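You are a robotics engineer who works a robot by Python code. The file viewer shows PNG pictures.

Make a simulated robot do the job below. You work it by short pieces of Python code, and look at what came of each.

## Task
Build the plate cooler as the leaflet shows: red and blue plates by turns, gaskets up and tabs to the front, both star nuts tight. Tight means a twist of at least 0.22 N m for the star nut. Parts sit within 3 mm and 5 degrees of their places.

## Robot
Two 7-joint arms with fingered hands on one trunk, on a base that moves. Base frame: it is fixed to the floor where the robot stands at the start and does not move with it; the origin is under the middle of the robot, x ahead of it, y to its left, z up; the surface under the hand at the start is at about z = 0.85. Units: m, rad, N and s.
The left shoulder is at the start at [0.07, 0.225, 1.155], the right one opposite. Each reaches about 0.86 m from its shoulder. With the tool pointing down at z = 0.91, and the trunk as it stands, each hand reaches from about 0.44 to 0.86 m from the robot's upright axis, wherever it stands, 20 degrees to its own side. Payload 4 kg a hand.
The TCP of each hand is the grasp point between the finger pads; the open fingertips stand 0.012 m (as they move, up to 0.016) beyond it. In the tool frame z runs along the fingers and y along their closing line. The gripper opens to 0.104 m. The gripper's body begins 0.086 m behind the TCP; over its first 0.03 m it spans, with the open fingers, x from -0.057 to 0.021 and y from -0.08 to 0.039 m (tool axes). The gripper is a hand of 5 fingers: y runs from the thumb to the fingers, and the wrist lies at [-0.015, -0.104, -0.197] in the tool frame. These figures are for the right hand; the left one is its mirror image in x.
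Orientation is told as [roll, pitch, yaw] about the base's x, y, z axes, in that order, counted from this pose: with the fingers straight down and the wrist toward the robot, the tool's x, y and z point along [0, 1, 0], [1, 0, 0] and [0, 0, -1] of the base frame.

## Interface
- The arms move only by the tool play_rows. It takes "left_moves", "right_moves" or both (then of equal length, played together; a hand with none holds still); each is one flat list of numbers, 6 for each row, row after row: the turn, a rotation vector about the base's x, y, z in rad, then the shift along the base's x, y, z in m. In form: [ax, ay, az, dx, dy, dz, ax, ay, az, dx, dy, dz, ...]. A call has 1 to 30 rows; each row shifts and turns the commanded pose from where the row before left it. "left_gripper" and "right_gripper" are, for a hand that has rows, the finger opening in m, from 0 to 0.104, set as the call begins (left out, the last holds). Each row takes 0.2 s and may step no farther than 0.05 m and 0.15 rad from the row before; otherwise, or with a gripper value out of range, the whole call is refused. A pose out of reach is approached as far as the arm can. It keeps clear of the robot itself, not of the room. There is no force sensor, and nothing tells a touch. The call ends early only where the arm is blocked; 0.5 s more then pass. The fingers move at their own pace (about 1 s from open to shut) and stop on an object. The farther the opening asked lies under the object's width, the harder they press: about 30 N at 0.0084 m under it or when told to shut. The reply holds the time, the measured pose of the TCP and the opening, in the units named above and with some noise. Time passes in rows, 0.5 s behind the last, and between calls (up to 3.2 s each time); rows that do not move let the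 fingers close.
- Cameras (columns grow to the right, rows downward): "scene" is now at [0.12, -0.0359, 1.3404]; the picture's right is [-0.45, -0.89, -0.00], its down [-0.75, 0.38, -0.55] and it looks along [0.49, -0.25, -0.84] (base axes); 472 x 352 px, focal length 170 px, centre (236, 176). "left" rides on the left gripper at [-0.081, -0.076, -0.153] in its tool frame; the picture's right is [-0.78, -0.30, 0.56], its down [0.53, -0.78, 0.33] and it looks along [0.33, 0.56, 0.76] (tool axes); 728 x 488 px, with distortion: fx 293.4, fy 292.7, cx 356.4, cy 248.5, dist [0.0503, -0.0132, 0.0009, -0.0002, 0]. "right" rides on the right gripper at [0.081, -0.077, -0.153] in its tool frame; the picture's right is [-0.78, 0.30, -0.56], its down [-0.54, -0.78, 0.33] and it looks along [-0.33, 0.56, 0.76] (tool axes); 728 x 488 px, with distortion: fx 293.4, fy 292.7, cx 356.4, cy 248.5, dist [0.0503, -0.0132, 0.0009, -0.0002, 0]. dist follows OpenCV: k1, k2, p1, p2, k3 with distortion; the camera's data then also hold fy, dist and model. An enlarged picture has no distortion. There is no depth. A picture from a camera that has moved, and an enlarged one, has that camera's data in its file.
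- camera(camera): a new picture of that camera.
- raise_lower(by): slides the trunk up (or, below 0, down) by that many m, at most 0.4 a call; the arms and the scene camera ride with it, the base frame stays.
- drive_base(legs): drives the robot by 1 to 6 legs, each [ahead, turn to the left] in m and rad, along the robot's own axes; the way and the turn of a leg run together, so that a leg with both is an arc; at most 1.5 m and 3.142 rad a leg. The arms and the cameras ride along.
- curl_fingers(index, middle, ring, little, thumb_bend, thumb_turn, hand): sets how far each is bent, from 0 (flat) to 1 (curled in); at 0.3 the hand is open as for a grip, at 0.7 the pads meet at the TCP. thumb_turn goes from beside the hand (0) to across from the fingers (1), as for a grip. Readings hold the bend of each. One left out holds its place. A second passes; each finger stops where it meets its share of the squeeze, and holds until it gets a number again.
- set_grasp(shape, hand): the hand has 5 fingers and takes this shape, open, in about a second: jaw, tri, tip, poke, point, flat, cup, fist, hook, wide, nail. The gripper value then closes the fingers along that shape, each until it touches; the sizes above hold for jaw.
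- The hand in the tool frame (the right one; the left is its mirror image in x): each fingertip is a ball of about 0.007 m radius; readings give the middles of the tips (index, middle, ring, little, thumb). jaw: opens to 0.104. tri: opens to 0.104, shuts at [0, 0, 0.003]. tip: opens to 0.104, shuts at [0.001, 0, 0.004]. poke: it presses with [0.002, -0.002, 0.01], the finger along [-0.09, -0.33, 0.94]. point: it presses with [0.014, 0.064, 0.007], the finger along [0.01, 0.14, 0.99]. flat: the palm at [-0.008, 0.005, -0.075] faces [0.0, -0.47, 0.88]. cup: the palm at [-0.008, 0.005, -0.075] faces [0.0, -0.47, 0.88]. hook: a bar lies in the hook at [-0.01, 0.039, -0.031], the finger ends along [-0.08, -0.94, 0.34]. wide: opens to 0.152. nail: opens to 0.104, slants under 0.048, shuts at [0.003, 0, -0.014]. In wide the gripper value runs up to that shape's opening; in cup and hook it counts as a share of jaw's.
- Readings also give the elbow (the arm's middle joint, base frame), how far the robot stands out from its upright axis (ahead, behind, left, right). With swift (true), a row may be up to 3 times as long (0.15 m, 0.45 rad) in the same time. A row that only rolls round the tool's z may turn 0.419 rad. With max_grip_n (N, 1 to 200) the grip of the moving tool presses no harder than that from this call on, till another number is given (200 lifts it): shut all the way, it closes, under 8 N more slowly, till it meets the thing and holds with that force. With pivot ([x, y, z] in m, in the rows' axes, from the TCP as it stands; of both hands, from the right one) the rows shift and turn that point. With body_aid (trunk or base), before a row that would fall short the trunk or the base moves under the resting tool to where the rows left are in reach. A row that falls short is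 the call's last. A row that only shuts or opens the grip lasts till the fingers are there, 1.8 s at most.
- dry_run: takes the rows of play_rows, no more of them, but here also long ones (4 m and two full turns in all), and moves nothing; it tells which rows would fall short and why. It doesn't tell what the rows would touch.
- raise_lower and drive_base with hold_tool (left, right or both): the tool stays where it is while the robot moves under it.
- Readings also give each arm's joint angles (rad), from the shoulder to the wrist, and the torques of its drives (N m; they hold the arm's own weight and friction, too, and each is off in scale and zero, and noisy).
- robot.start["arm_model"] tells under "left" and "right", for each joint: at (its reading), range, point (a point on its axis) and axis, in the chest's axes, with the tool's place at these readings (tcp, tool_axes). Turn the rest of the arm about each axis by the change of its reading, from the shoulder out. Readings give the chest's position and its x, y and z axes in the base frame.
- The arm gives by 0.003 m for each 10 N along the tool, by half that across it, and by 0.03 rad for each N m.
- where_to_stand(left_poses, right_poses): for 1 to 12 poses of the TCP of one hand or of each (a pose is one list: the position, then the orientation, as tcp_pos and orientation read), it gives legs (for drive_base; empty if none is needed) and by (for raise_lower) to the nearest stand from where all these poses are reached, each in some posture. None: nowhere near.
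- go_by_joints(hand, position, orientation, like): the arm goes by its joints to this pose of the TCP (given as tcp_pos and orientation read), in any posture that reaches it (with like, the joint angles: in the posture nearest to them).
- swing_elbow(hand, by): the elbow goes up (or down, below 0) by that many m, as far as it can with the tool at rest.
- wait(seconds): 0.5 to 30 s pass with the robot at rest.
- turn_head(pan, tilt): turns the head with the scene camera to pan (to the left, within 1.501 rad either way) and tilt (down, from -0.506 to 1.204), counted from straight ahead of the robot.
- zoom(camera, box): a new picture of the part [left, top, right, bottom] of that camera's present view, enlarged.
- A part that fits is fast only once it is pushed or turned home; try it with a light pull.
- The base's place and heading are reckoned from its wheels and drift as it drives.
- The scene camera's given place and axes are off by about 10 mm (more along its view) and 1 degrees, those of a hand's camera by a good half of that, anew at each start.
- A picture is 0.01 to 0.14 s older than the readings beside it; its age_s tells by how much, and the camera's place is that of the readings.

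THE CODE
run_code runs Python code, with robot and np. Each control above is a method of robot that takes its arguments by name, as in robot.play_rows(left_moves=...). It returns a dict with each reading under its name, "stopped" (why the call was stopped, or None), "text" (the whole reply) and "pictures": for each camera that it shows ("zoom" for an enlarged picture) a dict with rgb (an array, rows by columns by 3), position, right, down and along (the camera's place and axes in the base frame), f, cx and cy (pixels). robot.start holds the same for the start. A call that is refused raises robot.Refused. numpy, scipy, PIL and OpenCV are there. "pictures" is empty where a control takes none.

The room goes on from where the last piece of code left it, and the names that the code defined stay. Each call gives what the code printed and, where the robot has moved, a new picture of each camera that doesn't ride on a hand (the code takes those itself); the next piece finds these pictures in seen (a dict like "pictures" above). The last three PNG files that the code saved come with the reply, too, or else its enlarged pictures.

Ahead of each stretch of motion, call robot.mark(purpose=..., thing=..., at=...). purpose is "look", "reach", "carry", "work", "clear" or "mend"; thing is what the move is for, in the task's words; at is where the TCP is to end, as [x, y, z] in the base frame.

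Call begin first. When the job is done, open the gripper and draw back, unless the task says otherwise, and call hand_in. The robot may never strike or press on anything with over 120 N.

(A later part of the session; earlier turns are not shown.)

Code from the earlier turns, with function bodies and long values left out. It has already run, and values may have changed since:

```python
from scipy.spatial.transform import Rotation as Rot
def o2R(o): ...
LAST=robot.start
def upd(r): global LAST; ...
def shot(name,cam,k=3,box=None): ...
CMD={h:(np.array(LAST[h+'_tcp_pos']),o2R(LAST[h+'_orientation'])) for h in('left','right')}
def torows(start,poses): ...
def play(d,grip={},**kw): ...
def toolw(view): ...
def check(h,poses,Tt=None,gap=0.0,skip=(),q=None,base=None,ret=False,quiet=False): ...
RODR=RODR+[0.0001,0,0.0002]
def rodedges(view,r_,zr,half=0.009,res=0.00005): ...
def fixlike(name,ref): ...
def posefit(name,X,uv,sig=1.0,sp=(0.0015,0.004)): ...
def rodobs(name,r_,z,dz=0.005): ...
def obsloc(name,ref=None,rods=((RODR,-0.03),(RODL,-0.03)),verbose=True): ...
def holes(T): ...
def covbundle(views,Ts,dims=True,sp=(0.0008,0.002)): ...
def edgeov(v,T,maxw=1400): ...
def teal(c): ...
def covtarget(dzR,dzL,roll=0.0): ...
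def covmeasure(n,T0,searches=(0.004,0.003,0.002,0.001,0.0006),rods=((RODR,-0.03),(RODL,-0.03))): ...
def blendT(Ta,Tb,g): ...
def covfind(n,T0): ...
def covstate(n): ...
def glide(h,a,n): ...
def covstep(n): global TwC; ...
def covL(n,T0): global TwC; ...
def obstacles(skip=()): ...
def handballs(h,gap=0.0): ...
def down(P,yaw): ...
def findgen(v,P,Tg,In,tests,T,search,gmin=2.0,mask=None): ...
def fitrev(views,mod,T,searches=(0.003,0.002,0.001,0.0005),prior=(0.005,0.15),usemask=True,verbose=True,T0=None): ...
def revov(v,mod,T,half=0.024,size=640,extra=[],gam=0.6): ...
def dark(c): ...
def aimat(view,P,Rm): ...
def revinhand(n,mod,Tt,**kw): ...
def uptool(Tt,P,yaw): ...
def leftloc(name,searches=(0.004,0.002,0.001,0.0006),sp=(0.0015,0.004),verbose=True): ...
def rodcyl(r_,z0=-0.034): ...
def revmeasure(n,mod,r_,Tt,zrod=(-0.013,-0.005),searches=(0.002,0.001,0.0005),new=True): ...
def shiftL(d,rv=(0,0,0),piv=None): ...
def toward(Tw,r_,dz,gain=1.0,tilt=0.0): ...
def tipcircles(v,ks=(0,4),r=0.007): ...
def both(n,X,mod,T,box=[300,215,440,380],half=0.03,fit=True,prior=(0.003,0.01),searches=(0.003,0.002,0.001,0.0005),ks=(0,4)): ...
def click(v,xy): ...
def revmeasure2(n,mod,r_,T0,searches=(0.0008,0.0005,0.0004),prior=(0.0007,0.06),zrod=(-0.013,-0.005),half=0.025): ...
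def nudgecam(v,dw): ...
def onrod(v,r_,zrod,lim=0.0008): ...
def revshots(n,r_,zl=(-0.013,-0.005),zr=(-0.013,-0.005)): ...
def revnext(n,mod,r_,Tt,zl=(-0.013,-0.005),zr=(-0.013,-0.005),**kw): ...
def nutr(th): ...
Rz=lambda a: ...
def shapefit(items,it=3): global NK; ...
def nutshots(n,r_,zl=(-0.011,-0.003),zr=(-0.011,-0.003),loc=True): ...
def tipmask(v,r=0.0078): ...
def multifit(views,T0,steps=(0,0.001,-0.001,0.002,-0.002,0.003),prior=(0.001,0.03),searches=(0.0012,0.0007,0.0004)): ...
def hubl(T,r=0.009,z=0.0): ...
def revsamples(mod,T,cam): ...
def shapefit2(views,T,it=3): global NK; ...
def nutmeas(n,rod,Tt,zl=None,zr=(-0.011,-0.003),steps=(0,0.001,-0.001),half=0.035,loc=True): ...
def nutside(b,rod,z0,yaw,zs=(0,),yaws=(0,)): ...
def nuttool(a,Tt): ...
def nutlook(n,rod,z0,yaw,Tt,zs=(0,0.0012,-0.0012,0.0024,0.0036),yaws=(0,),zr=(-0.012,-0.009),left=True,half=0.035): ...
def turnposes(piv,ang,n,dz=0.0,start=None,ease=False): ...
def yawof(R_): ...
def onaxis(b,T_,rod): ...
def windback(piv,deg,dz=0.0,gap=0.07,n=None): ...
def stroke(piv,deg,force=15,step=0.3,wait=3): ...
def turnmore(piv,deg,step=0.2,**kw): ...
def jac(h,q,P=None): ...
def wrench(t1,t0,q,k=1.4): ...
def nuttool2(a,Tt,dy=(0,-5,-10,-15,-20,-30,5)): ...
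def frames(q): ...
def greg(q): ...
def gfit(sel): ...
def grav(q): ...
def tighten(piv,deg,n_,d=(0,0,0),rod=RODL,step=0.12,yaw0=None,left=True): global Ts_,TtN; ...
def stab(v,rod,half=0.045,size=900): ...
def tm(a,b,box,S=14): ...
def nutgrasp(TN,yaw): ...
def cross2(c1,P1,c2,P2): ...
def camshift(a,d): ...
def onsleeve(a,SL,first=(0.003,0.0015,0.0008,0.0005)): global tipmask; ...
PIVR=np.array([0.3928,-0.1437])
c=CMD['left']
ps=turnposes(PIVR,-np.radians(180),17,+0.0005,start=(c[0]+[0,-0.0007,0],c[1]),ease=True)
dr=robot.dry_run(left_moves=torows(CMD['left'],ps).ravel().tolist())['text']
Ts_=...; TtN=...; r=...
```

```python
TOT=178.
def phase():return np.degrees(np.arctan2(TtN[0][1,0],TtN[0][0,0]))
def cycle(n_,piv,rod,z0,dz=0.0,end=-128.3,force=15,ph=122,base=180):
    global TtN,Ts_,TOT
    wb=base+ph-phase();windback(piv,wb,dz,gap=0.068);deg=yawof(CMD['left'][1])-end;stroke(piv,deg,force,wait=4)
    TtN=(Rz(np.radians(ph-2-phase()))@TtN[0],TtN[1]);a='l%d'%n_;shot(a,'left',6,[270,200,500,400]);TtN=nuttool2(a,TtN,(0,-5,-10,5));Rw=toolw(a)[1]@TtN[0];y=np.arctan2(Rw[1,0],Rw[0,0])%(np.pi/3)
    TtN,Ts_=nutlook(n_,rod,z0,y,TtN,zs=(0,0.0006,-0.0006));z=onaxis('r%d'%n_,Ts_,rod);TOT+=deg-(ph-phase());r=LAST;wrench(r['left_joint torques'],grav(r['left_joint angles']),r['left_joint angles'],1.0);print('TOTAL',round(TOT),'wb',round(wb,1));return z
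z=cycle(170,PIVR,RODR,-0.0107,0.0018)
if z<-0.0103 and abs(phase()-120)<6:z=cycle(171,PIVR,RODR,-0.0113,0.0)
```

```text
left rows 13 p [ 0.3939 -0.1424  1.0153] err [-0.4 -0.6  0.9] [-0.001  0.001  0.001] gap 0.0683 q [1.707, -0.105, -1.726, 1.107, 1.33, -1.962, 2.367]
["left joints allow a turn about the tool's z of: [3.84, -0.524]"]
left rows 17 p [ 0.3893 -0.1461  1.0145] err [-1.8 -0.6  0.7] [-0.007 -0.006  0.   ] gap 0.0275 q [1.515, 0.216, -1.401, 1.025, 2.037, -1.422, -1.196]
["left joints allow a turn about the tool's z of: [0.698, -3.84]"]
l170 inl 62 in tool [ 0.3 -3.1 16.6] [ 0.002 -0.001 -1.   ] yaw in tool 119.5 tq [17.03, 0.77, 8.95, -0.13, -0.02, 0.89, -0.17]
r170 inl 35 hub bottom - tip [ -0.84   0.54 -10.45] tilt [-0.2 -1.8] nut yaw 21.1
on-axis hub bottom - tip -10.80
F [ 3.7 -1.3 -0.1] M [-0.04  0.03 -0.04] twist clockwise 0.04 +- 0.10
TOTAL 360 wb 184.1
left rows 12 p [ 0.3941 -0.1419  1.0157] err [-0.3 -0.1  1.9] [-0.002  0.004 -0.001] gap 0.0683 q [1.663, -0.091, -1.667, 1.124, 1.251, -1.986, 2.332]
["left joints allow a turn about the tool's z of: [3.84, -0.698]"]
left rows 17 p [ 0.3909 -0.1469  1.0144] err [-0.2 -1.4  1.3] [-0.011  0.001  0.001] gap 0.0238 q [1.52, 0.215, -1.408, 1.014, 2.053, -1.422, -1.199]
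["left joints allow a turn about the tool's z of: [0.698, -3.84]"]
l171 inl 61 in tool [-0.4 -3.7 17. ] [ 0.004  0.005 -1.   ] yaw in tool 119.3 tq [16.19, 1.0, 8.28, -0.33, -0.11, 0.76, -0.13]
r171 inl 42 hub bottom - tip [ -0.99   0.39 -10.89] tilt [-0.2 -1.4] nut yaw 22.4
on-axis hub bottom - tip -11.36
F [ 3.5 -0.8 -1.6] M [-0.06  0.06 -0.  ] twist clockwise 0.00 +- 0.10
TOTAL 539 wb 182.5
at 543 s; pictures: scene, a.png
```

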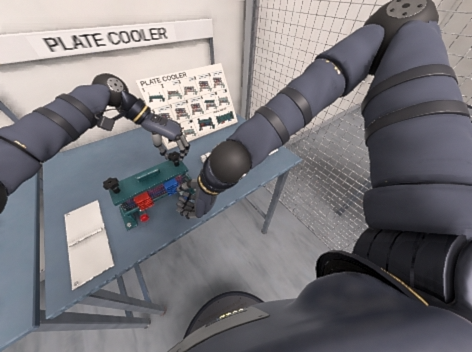

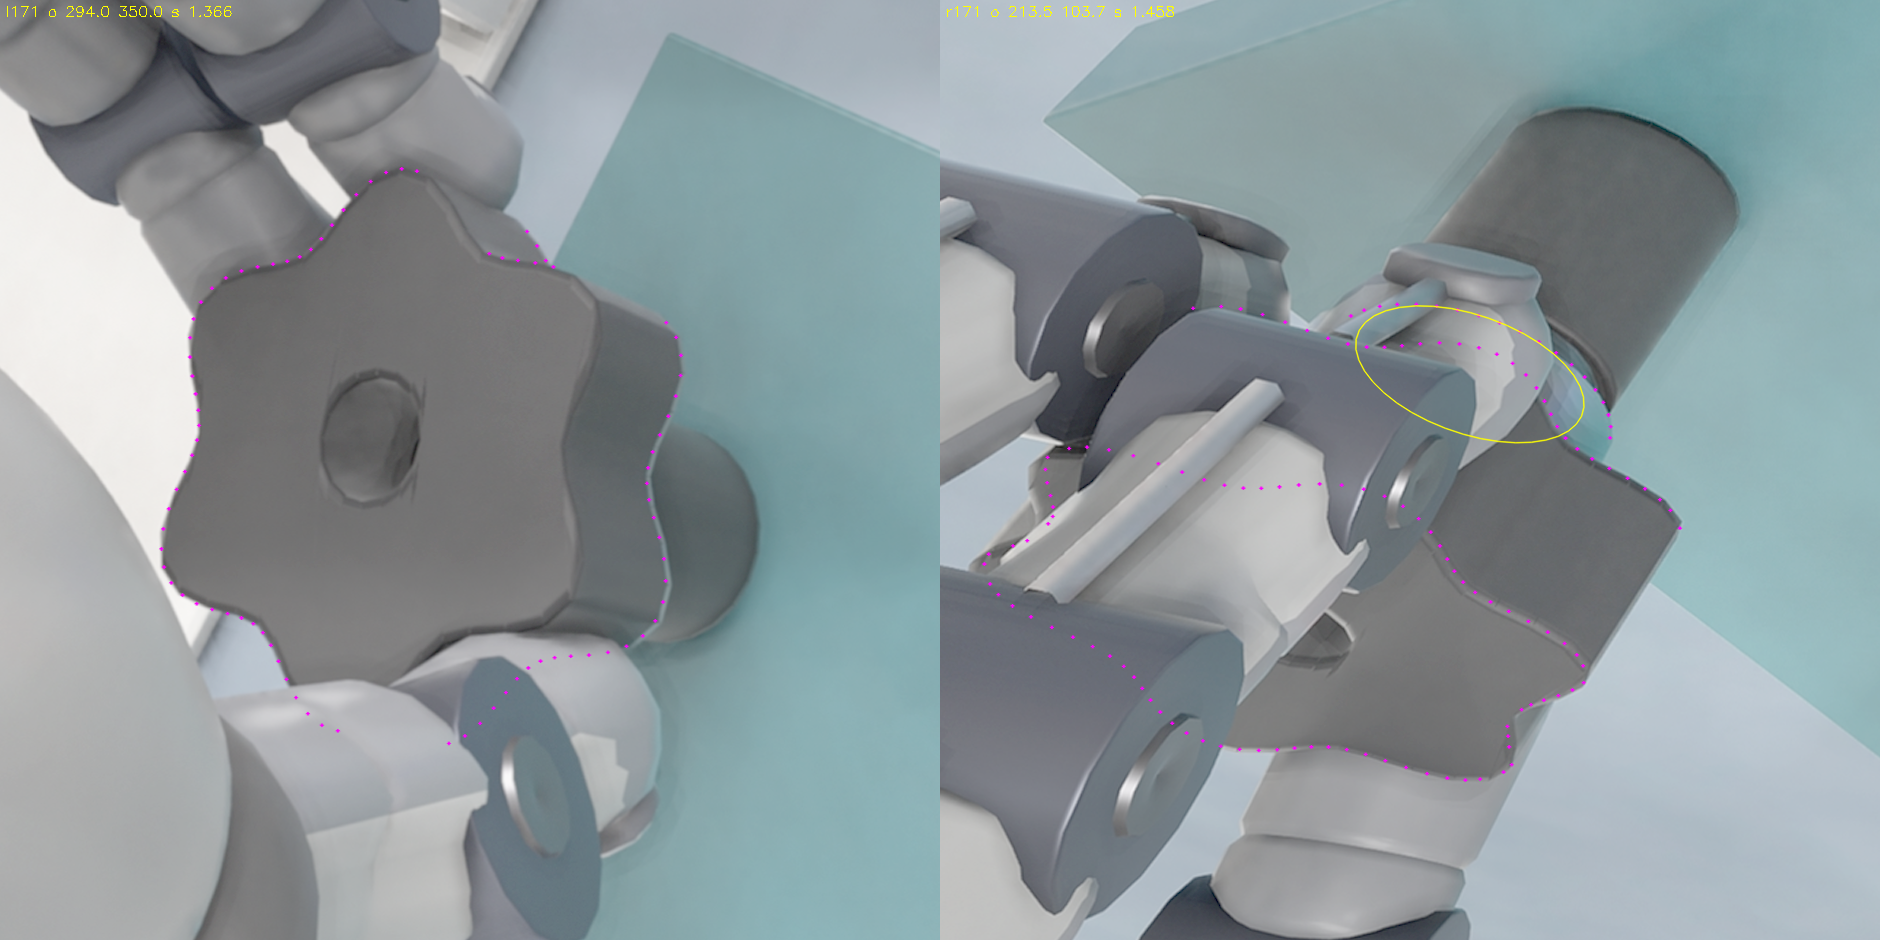

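```python
PIVR=PIVR+[-0.0004,0.0001];CMD_keep=None
z=cycle(172,PIVR,RODR,-0.0120,0.0005,end=-133.3)
if z<-0.0116 and abs(phase()-120)<5:z=cycle(173,PIVR,RODR,-0.0126,0.0,end=-133.3)
if z<-0.0122 and abs(phase()-120)<5:z=cycle(174,PIVR,RODR,-0.0132,0.0,end=-133.3)
```

```text
left rows 12 p [ 0.3936 -0.1418  1.0143] err [ 0.  -0.1  0.7] [0.001 0.005 0.001] gap 0.0679 q [1.677, -0.094, -1.688, 1.122, 1.276, -1.977, 2.34]
["left joints allow a turn about the tool's z of: [3.84, -0.524]"]
left rows 17 p [ 0.3902 -0.1451  1.0137] err [-0.8  0.3  0.7] [-0.01  -0.007  0.002] gap 0.0269 q [1.51, 0.182, -1.388, 0.963, 2.042, -1.485, -1.29]
["left joints allow a turn about the tool's z of: [0.524, -3.84]"]
l172 inl 60 in tool [ 0.2 -3.  16.2] [-0.001  0.004 -1.   ] yaw in tool 118.7 tq [17.74, 0.51, 8.37, -0.04, 0.04, 0.92, -0.18]
r172 inl 30 hub bottom - tip [ -0.91  -0.09 -11.22] tilt [-1.1 -0.3] nut yaw 16.4
on-axis hub bottom - tip -11.76
F [ 3.9 -1.6  0.1] M [-0.01  0.02 -0.05] twist clockwise 0.05 +- 0.10
TOTAL 724 wb 182.7
left rows 12 p [ 0.3953 -0.1435  1.0112] err [ 1.6 -1.8 -1.8] [-0.     0.006  0.002] gap 0.0685 q [1.696, -0.075, -1.707, 1.168, 1.278, -1.939, 2.297]
["left joints allow a turn about the tool's z of: [3.84, -0.698]"]
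left rows 17 p [ 0.3905 -0.1453  1.0117] err [-0.5  0.1 -0.6] [-0.008 -0.006 -0.001] gap 0.0256 q [1.508, 0.18, -1.395, 0.953, 2.047, -1.484, -1.302]
["left joints allow a turn about the tool's z of: [0.524, -3.84]"]
l173 inl 60 in tool [-0.8 -2.8 15.3] [ 0.002  0.002 -1.   ] yaw in tool 119.2 tq [17.6, 0.87, 8.8, -0.08, 0.08, 0.66, -0.18]
r173 inl 31 hub bottom - tip [ -0.82   0.56 -12.19] tilt [-0.6 -0.9] nut yaw 16.2
on-axis hub bottom - tip -12.53
F [ 3.6 -0.5  0.7] M [-0.04  0.05 -0.1 ] twist clockwise 0.10 +- 0.10
TOTAL 904 wb 183.3
left rows 12 p [ 0.3945 -0.1436  1.014 ] err [ 0.8 -1.8  1.7] [-0.002 -0.001  0.001] gap 0.0711 q [1.67, -0.068, -1.669, 1.18, 1.23, -1.96, 2.288]
["left joints allow a turn about the tool's z of: [3.84, -0.698]"]
left rows 17 p [ 0.3901 -0.1467  1.0139] err [-0.9 -1.3  2.2] [-0.004 -0.002  0.001] gap 0.0252 q [1.515, 0.175, -1.395, 0.949, 2.049, -1.491, -1.293]
["left joints allow a turn about the tool's z of: [0.524, -3.84]"]
l174 inl 59 in tool [ 0.  -3.7 16.2] [-0.005  0.001 -1.   ] yaw in tool 118.0 tq [16.84, 0.29, 7.27, -0.4, -0.06, 0.7, -0.19]
r174 inl 33 hub bottom - tip [ -0.67   0.58 -12.96] tilt [-0.5 -1.5] nut yaw 16.9
on-axis hub bottom - tip -13.20
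F [ 3.6 -1.2 -1.8] M [ 0.    0.08 -0.1 ] twist clockwise 0.10 +- 0.10
TOTAL 1083 wb 182.8
at 570 s; pictures: scene, a.png
```

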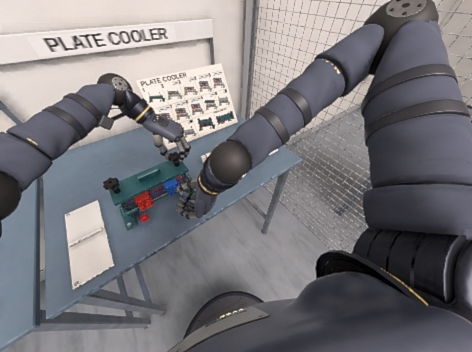

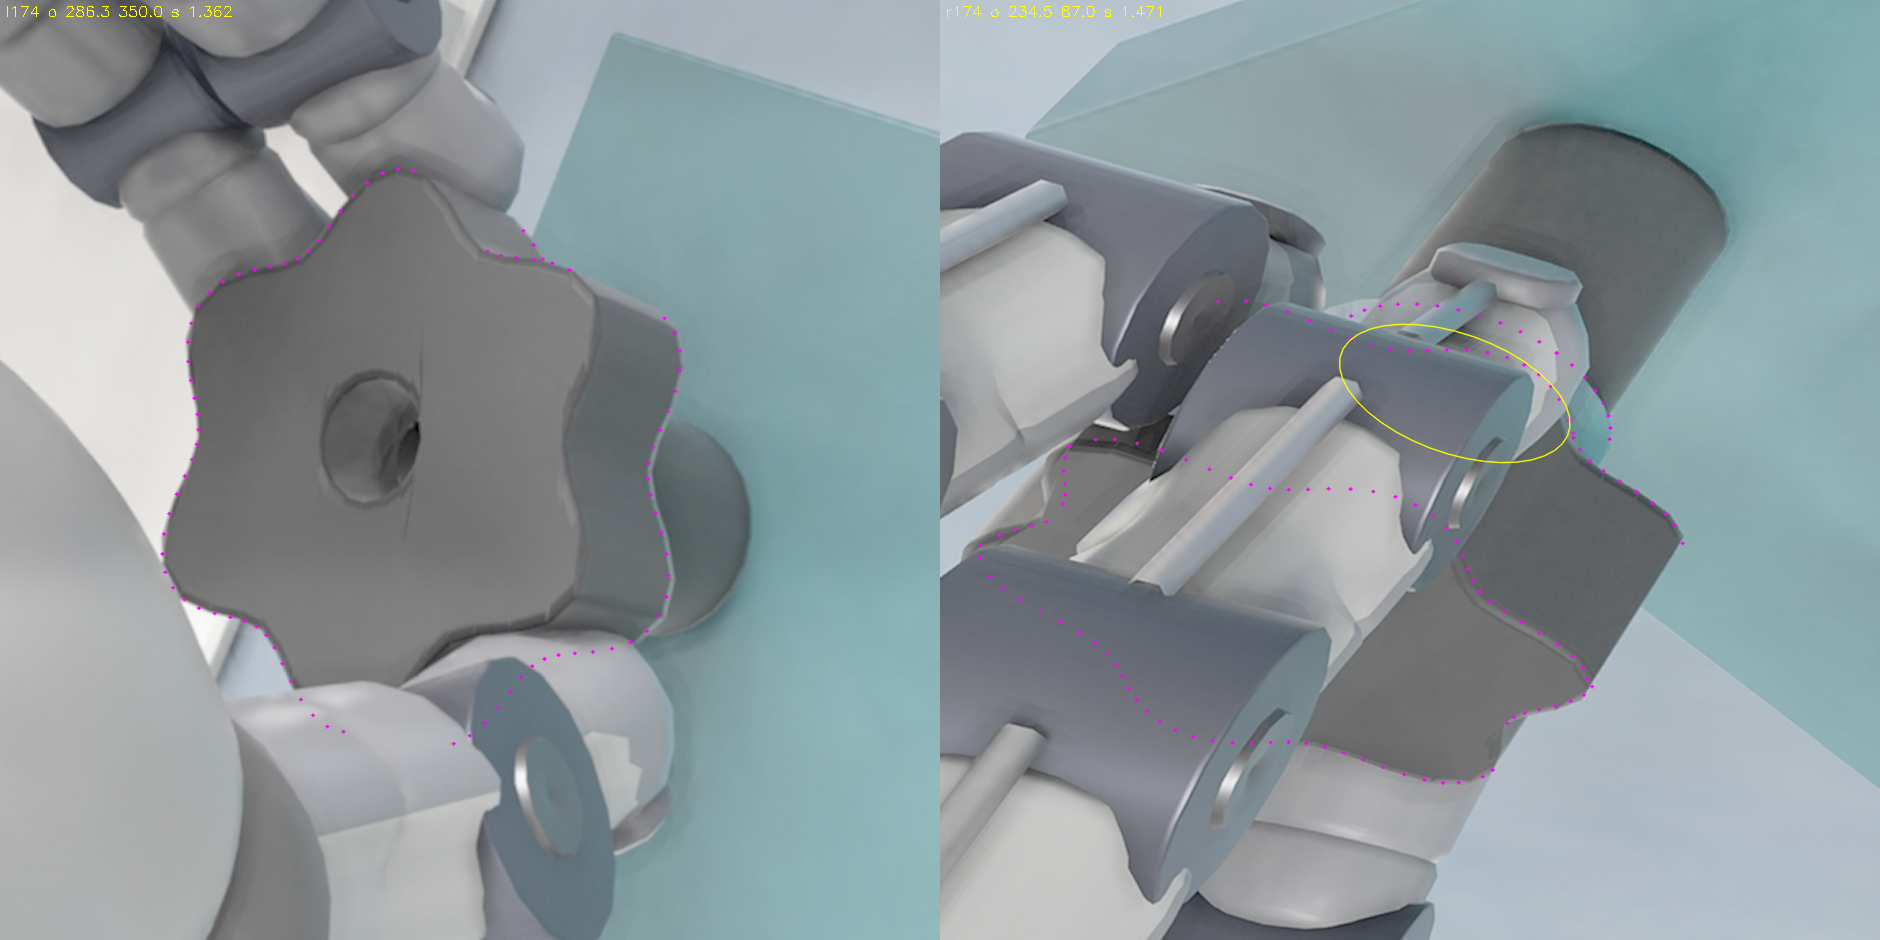

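```python
PIVR=PIVR+[-0.0003,0.0]
def firmgrip(piv,wb,dz,n_):
    global TtN
    ph=phase()+wb-60*round(wb/60);windback(piv,wb,dz,gap=0.068);r=play({'left':[CMD['left']]*4},{'left':0.0},max_grip_n=200);print([r['left_fingertips'][k] for k in(0,1,4)])
    a='l%d'%n_;shot(a,'left',6,[270,200,500,400]);TtN=nuttool2(a,(Rz(np.radians(ph-phase()))@TtN[0],TtN[1]+[0,0,dz]),(0,-5,5,10));TtN,_=nuttool(a,TtN);wrench(r['left_joint torques'],grav(r['left_joint angles']),r['left_joint angles'],1.0)
firmgrip(PIVR,173,0.0015,175)
w=tighten(PIVR,120,176,rod=RODR,step=0.2)
```

```text
left rows 12 p [ 0.3939 -0.1423  1.0133] err [ 0.5 -0.3  0.1] [-0.003  0.001  0.006] gap 0.068 q [1.714, -0.023, -1.724, 1.281, 1.243, -1.859, 2.199]
["left joints allow a turn about the tool's z of: [3.665, -0.873]"]
left rows 4 p [ 0.3951 -0.1433  1.0122] err [ 1.7 -1.3 -1. ] [-0.001  0.001  0.004] gap 0.0224 q [1.714, -0.024, -1.724, 1.279, 1.241, -1.855, 2.196]
["left joints allow a turn about the tool's z of: [3.665, -0.873]"]
[[-0.0088, 0.016, 0.0043], [0.0083, 0.0176, 0.004], [-0.0013, -0.0237, 0.0034]]
l175 inl 48 in tool [ 1.6 -3.3 15.6] [-0.011 -0.015 -1.   ] yaw in tool 110.8 tq [14.3, 1.65, 7.74, -1.1, -0.19, -0.7, -0.12]
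F [-0.9  2.3 -0.7] M [-0.03  0.07 -0.05] twist clockwise 0.05 +- 0.10
left rows 12 p [ 0.391  -0.1472  1.0116] err [-1.8 -1.6 -1.6] [-0.002 -0.    -0.001] gap 0.0198 q [1.614, 0.429, -1.595, 1.506, 1.662, -0.922, -0.075]
["left joints allow a turn about the tool's z of: [1.396, -2.967]"]
hand yaw cmd -80.3 meas -80.3 [[-0.0104, 0.0153, 0.0041], [0.0098, 0.0172, 0.0037], [-0.0006, -0.023, 0.0028]]
[ 1.91  1.5   1.34 -1.82 -0.62  0.32 -0.21] F [3.9 0.7 2.9] M [-0.    0.08 -0.15] twist clockwise 0.15 +- 0.11
nut yaw by left cam 23.0
l176 inl 52 in tool [ 2.7 -2.2 17. ] [-0.025 -0.011 -1.   ] yaw in tool 105.0 tq [16.91, 1.5, 11.09, -2.08, -0.56, 0.91, -0.18]
r176 inl 80 hub bottom - tip [ -1.64  -0.71 -12.46] tilt [-0.5  0.4] nut yaw 22.3
on-axis hub bottom - tip -13.57
at 580 s; pictures: scene, a.png
```

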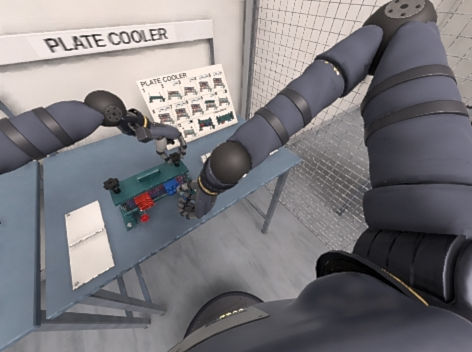

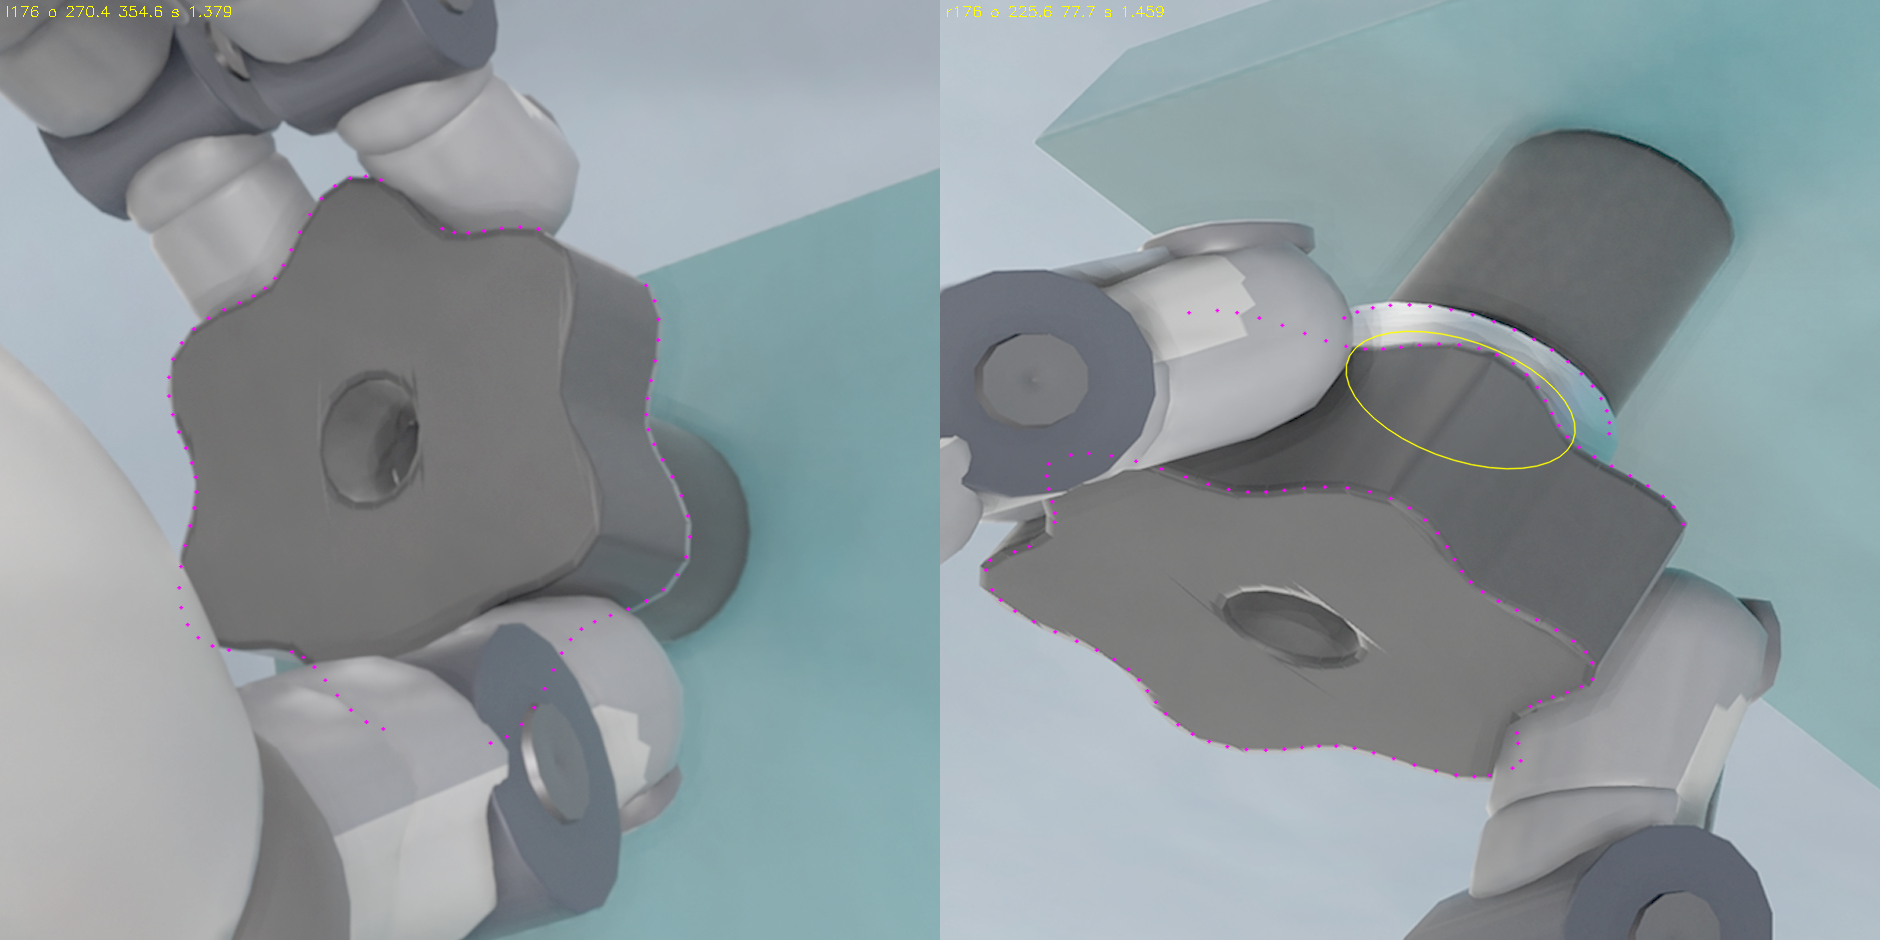

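```python
w=tighten(PIVR,53,177,(-0.0005,0,-0.0005),rod=RODR,step=0.14)
```

```text
left rows 8 p [ 0.3894 -0.1427  1.013 ] err [-1.3  2.3  0.3] [ 0.002  0.001 -0.   ] gap 0.0198 q [1.531, 0.182, -1.428, 0.955, 2.08, -1.484, -1.293]
["left joints allow a turn about the tool's z of: [0.524, -3.84]"]
hand yaw cmd -133.3 meas -133.3 [[-0.0104, 0.0153, 0.0041], [0.0098, 0.018, 0.0035], [-0.0006, -0.023, 0.0028]]
[ 0.74 -0.18  1.55 -1.63 -0.29  1.26 -0.32] F [ 5.3 -4.   0.7] M [-0.07  0.15 -0.11] twist clockwise 0.11 +- 0.10
nut yaw by left cam 29.5
l177 inl 49 in tool [ 3.2 -2.2 17. ] [-0.031 -0.005 -1.   ] yaw in tool 105.7 tq [17.61, -0.24, 9.65, -0.91, 0.24, 1.45, -0.29]
r177 inl 20 hub bottom - tip [ -0.88   0.24 -13.45] tilt [-0.4 -0.3] nut yaw 27.0
on-axis hub bottom - tip -13.90
at 582 s; pictures: scene, a.png
```

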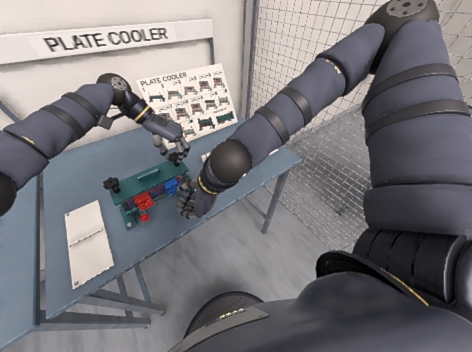

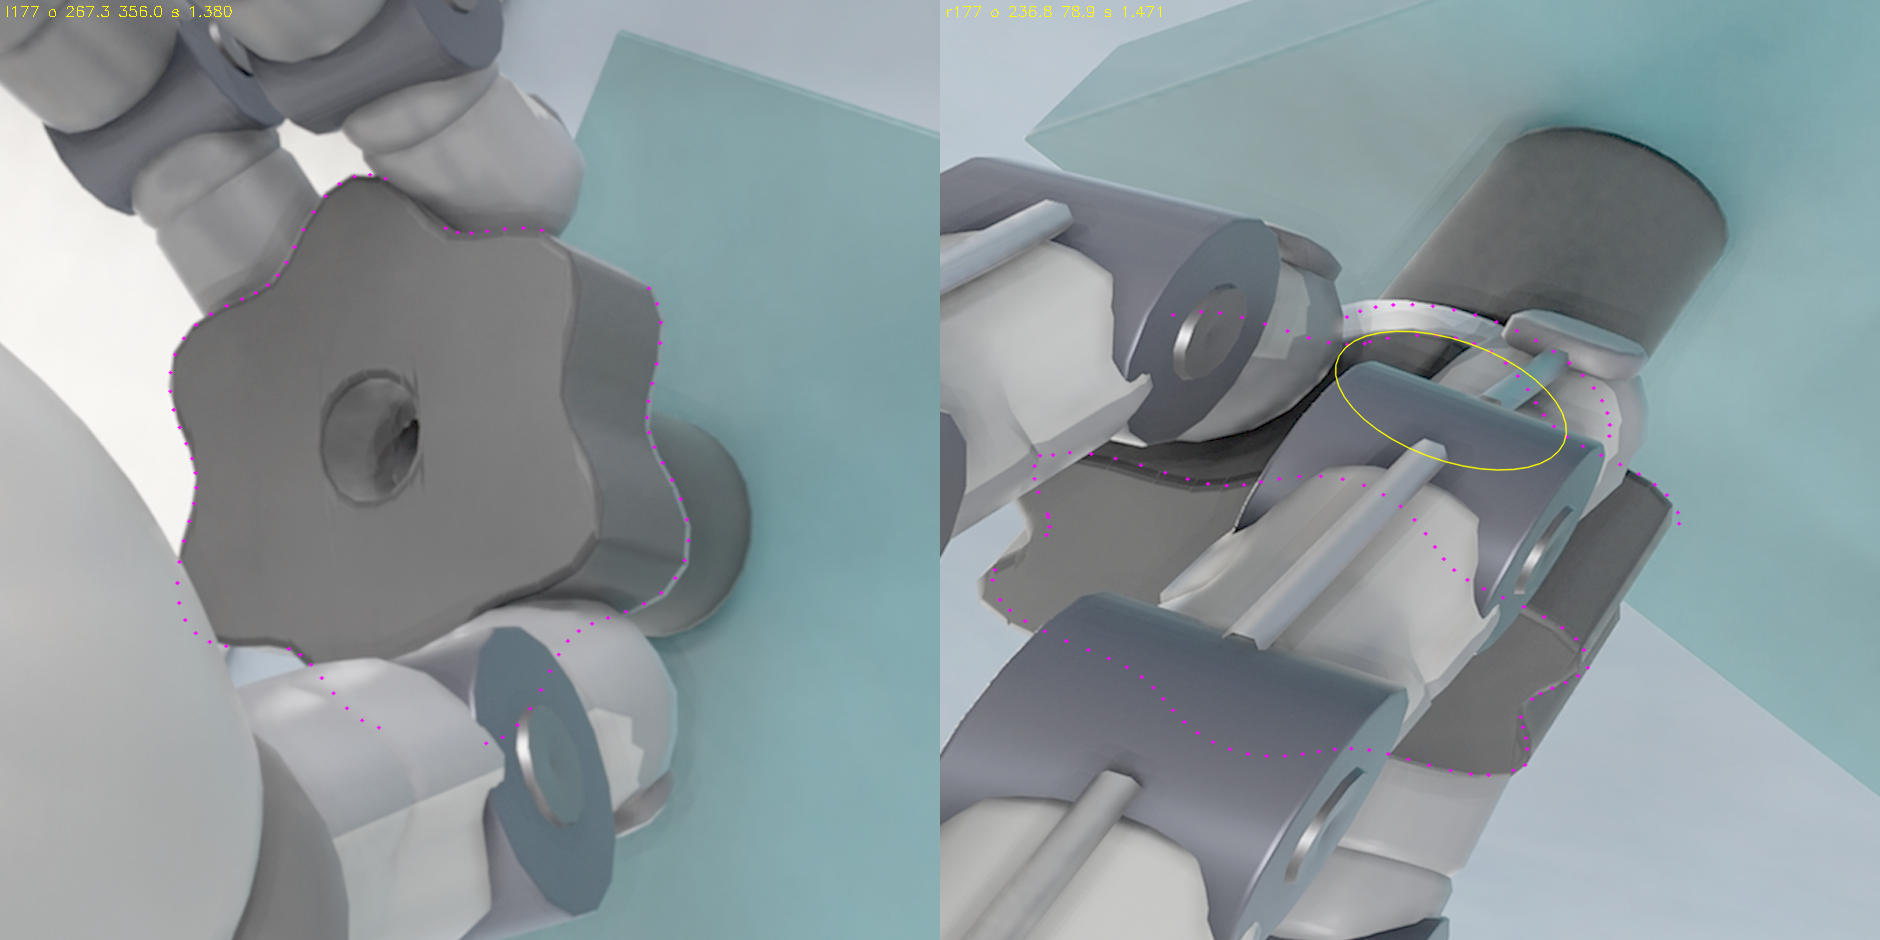

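```python
firmgrip(PIVR,181,0.0,178)
tx=CMD['left'][1][:,0]*[1,1,0]
w=tighten(PIVR,90,179,-0.0012*tx,rod=RODR,step=0.18)
```

```text
left rows 12 p [ 0.3933 -0.1438  1.0121] err [-0.2 -1.6 -0.6] [0.003 0.005 0.003] gap 0.0664 q [1.702, -0.068, -1.719, 1.192, 1.278, -1.918, 2.279]
["left joints allow a turn about the tool's z of: [3.665, -0.698]"]
left rows 4 p [ 0.3941 -0.146   1.0131] err [ 0.6 -3.8  0.4] [0.001 0.005 0.001] gap 0.027 q [1.702, -0.068, -1.719, 1.19, 1.276, -1.915, 2.276]
["left joints allow a turn about the tool's z of: [3.665, -0.698]"]
[[-0.0088, 0.0182, 0.0038], [0.0092, 0.0183, 0.003], [-0.0002, -0.023, 0.0032]]
l178 inl 48 in tool [ 1.3 -1.9 16.5] [ 0.005 -0.009 -1.   ] yaw in tool 106.3 tq [14.83, 1.14, 7.13, -0.92, -0.33, -0.55, -0.01]
F [-0.6  1.3 -0.9] M [ 0.01 -0.04 -0.01] twist clockwise 0.01 +- 0.10
left rows 10 p [ 0.3924 -0.1468  1.0124] err [-0.3 -0.9 -0.3] [0.003 0.    0.005] gap 0.0225 q [1.705, 0.382, -1.703, 1.679, 1.164, -1.066, 0.972]
["left joints allow a turn about the tool's z of: [2.094, -2.269]"]
hand yaw cmd -42.3 meas -42.0 [[-0.0097, 0.0163, 0.0035], [0.011, 0.0187, 0.003], [-0.0024, -0.0236, 0.0034]]
[ 1.44  0.57  1.14 -1.84 -0.66  0.35 -0.06] F [ 3.9 -1.7  1.6] M [ 0.01  0.13 -0.12] twist clockwise 0.12 +- 0.10
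nut yaw by left cam 6.6
l179 inl 50 in tool [ 1.9 -1.9 16.7] [-0.003  0.005 -1.   ] yaw in tool 99.7 tq [15.81, 0.66, 10.69, -2.69, -1.14, 0.69, -0.03]
r179 inl 73 hub bottom - tip [ -2.69  -0.98 -12.32] tilt [0.  0.2] nut yaw 5.8
on-axis hub bottom - tip -14.10
at 591 s; pictures: scene, a.png
```

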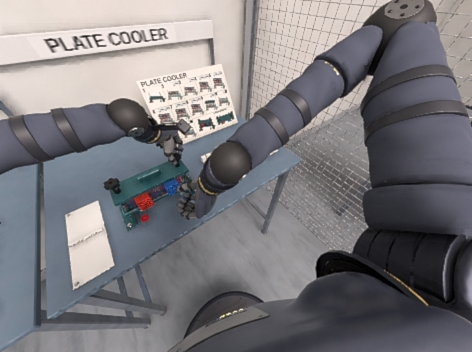

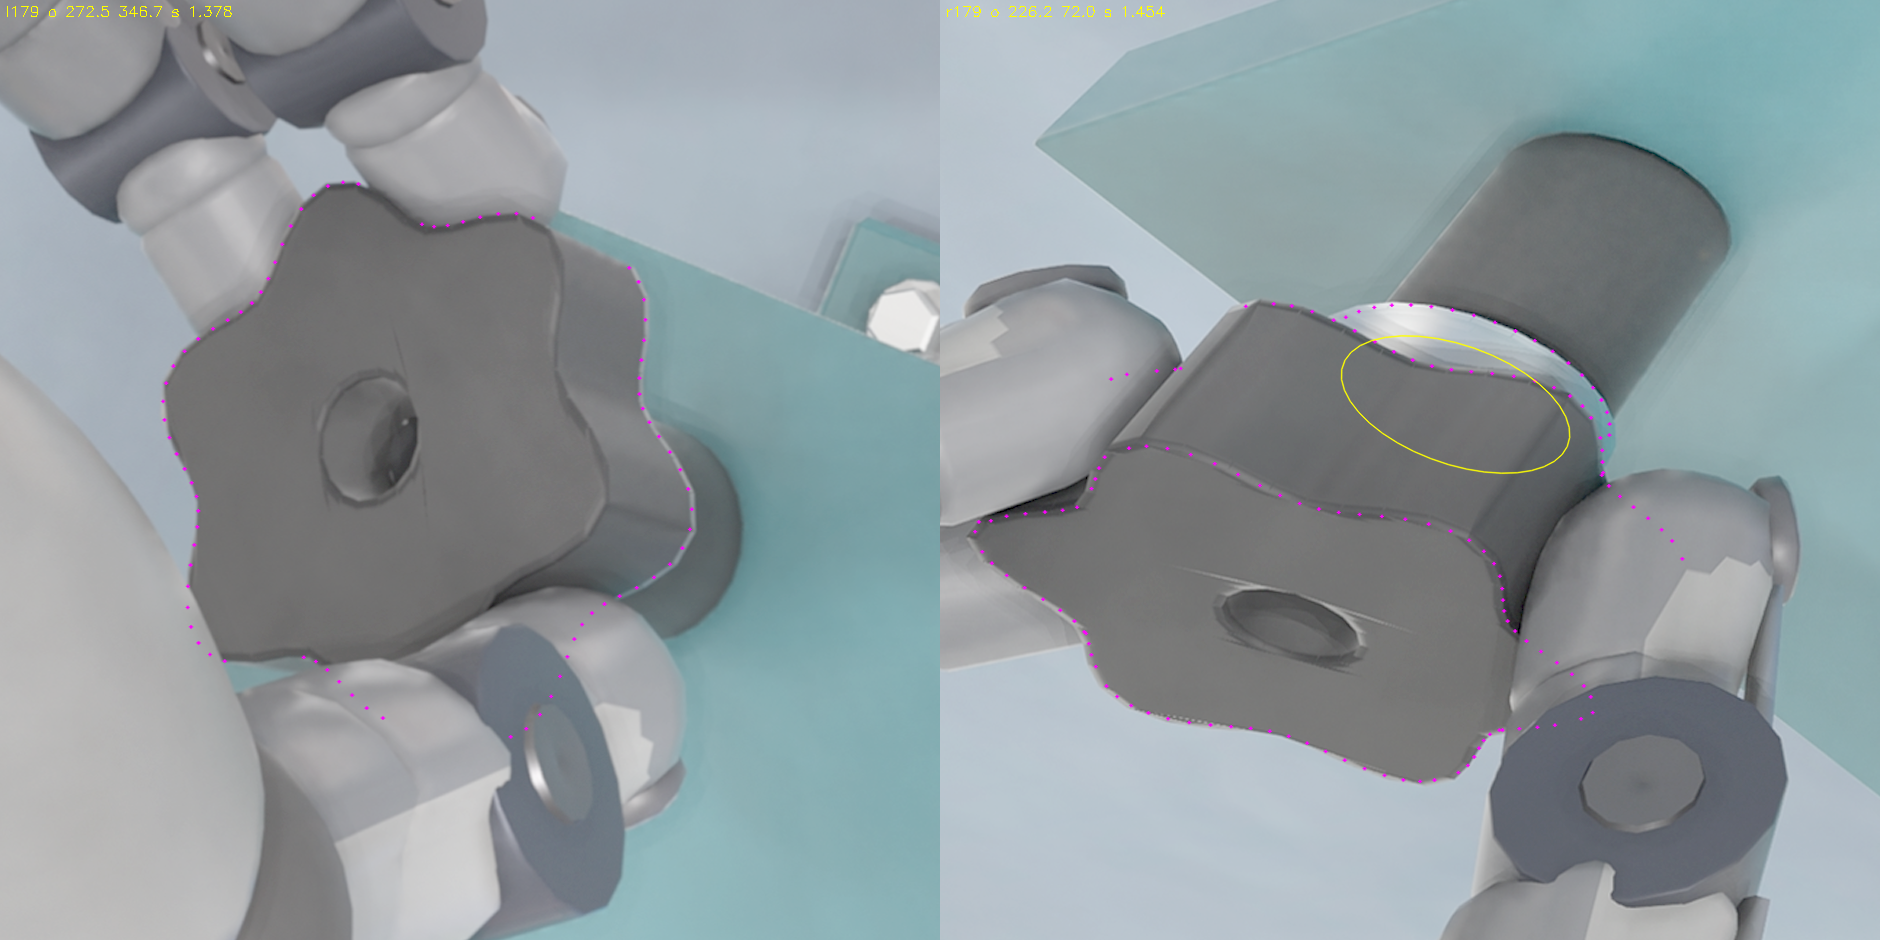

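```python
w=tighten(PIVR,45,180,rod=RODR,step=0.14)
```

```text
left rows 7 p [ 0.3888 -0.1444  1.0117] err [-2.1  1.2 -1. ] [-0.004 -0.001  0.001] gap 0.0224 q [1.588, 0.419, -1.552, 1.456, 1.745, -0.97, -0.269]
["left joints allow a turn about the tool's z of: [1.396, -2.967]"]
hand yaw cmd -87.3 meas -87.3 [[-0.0097, 0.0163, 0.0035], [0.011, 0.0187, 0.003], [-0.0015, -0.0225, 0.0029]]
[ 0.67 -0.03  1.54 -1.78 -0.43  0.64 -0.16] F [ 3.9 -2.1  1.2] M [ 0.03  0.14 -0.15] twist clockwise 0.15 +- 0.11
nut yaw by left cam 20.1
l180 inl 52 in tool [ 2.3 -1.7 16.8] [-0.009  0.003 -1.   ] yaw in tool 101.1 tq [15.88, -0.02, 11.24, -1.85, -0.29, 1.21, -0.13]
r180 inl 75 hub bottom - tip [ -1.75  -0.76 -12.98] tilt [-0.4  0.3] nut yaw 19.5
on-axis hub bottom - tip -14.17
at 593 s; pictures: scene, a.png
```

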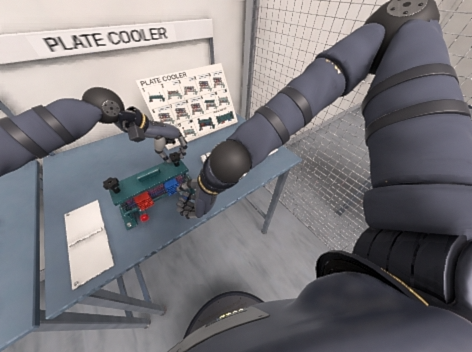

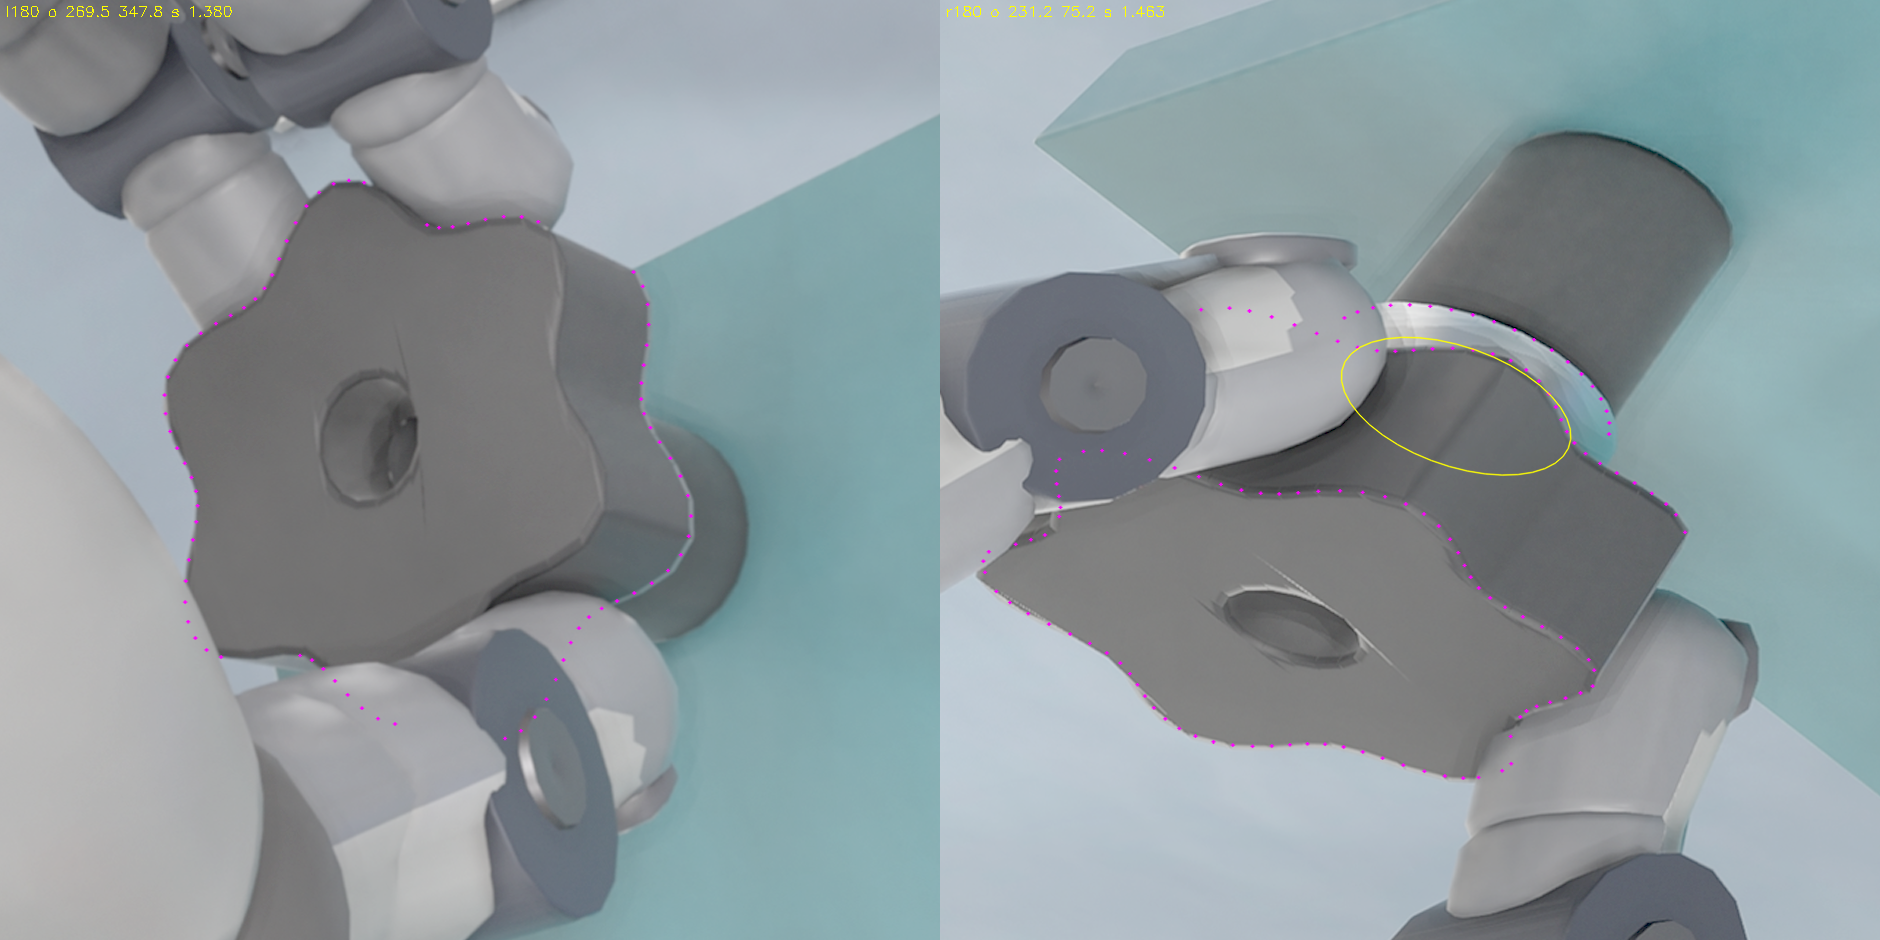

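```python
def readings(n=5):
    L=[dict(LAST)]
    for i in range(n):L.append(dict(upd(robot.wait(seconds=0.5))))
    T=np.array([np.array(r['left_joint torques'])-grav(r['left_joint angles']) for r in L]);E=np.array([Rot.from_matrix(o2R(r['left_orientation'])@CMD['left'][1].T).as_rotvec() for r in L])
    print(np.round(T,2));print('sd',np.round(T.std(0,ddof=1),3),'rot err',np.round(E.mean(0),4),np.round(E.std(0),4));return T,L
T180,L180=readings(4)
def wfree(dt,q,sig,pm=0.5):
    J=jac('left',q);A=np.vstack([J.T/sig[:,None],np.diag([1/20,1/20,1/20,1/pm,1/pm,1/3.])]);b=np.r_[dt/sig,np.zeros(6)];w=np.linalg.lstsq(A,b,rcond=None)[0];sd=np.sqrt(np.diag(np.linalg.inv(A.T@A)));print('F',np.round(w[:3],1),'M',np.round(w[3:],2),'sd',np.round(sd,2),'res',np.round(dt-J.T@w,2));return w
wfree(T180.mean(0),LAST['left_joint angles'],np.array([.3,.3,.25,.2,.04,.04,.025]))
print(np.round(jac('left',LAST['left_joint angles']),3))
shot('l181','left',6,[270,200,500,400]);_=nuttool('l181',TtN)
```

```text
[[ 0.67 -0.03  1.54 -1.78 -0.43  0.64 -0.16]
 [ 1.01  0.01  1.4  -1.16 -0.51  0.64 -0.17]
 [ 0.74  1.02  1.32 -1.09 -0.58  0.78 -0.16]
 [ 1.12  0.78  1.53 -1.15 -0.5   0.7  -0.19]
 [ 0.71 -0.01  0.99 -2.02 -0.63  0.75 -0.16]]
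sd [0.202 0.509 0.225 0.43  0.078 0.063 0.013] rot err [-0.0051 -0.0014  0.0003] [0.001  0.     0.0005]
F [ 4.7 -2.6  1.1] M [ 0.12  0.25 -0.23] sd [0.83 0.92 0.49 0.2  0.17 0.11] res [-0.41 -0.05  0.43 -0.05 -0.01 -0.01  0.  ]
[[ 0.18   0.365  0.023 -0.392 -0.196  0.069 -0.039]
 [-0.048  0.417 -0.19  -0.088 -0.053 -0.193 -0.014]
 [ 0.501  0.004  0.427 -0.005  0.038  0.096  0.009]
 [-0.261 -0.016 -0.988  0.019 -0.266 -0.952 -0.027]
 [-0.965  0.004 -0.155 -0.025  0.963 -0.258  0.604]
 [ 0.     1.    -0.015 -1.    -0.029  0.164  0.796]]
l181 inl 51 in tool [ 2.9 -1.8 16.9] [-0.008  0.013 -1.   ] yaw in tool 106.1 tq [15.92, 0.01, 10.69, -2.08, -0.49, 1.32, -0.13]
at 595 s; pictures: scene, 4673_zoom.png, 4674_zoom.png, 4675_zoom.png
```

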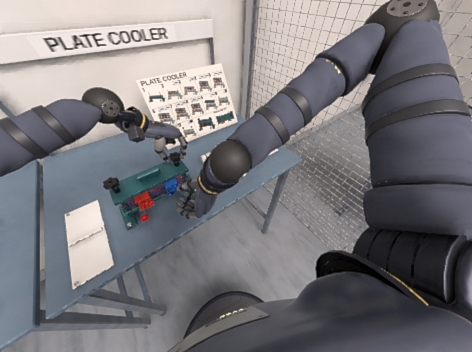

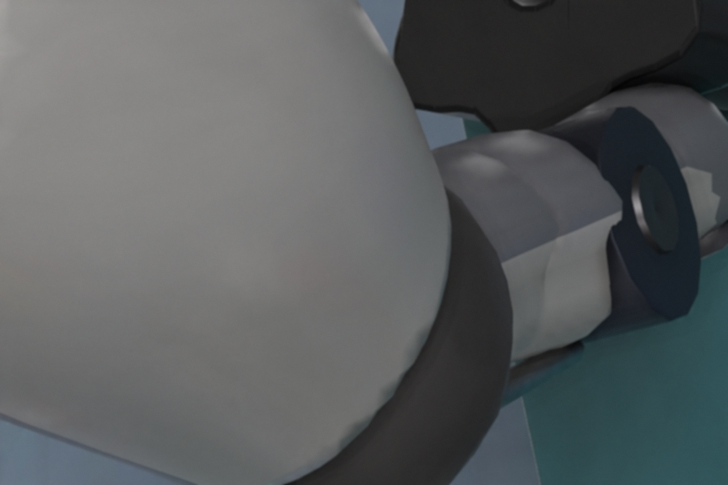

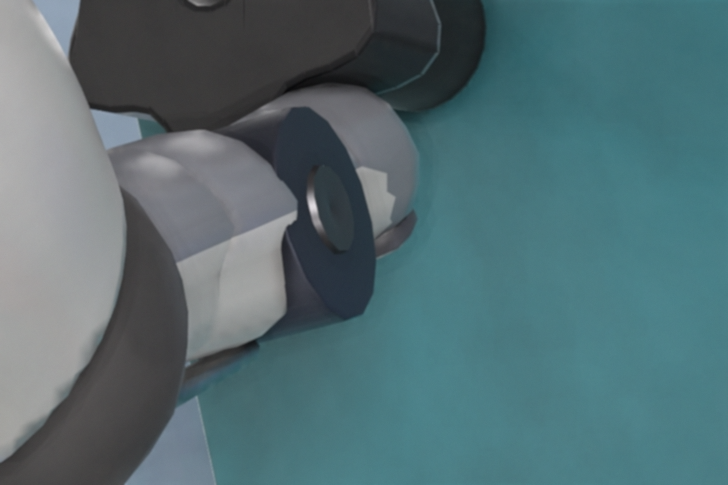

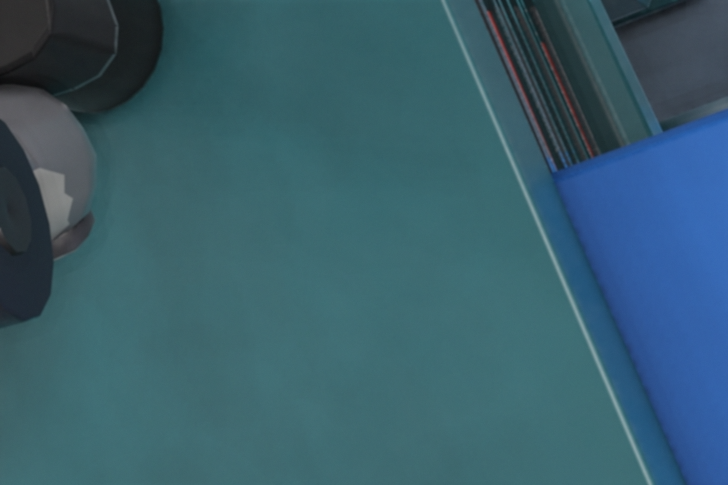

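```python
TtN=_[0]
w=tighten(PIVR,46,182,-0.0008*CMD['left'][1][:,0]*[1,1,0],rod=RODR,step=0.14)
```

```text
left rows 7 p [ 0.3888 -0.1433  1.0114] err [-0.4  0.3 -1.3] [ 0.002 -0.004  0.009] gap 0.0215 q [1.511, 0.188, -1.389, 0.972, 2.04, -1.489, -1.274]
["left joints allow a turn about the tool's z of: [0.524, -3.84]"]
hand yaw cmd -133.3 meas -132.8 [[-0.009, 0.017, 0.0032], [0.0081, 0.0192, 0.0036], [-0.0013, -0.0219, 0.0026]]
[ 0.18 -0.56  1.2  -0.03  0.04  0.7  -0.22] F [ 1.7 -2.8  0.5] M [-0.05  0.02 -0.12] twist clockwise 0.12 +- 0.10
nut yaw by left cam 32.7
l182 inl 49 in tool [ 3.1 -0.9 17.8] [-0.025 -0.033 -0.999] yaw in tool 102.8 tq [17.02, -0.66, 9.33, 0.91, 0.56, 0.9, -0.19]
r182 inl 26 hub bottom - tip [ -1.16   0.19 -13.97] tilt [-0.1 -0.6] nut yaw 33.4
on-axis hub bottom - tip -14.59
at 596 s; pictures: scene, a.png
```

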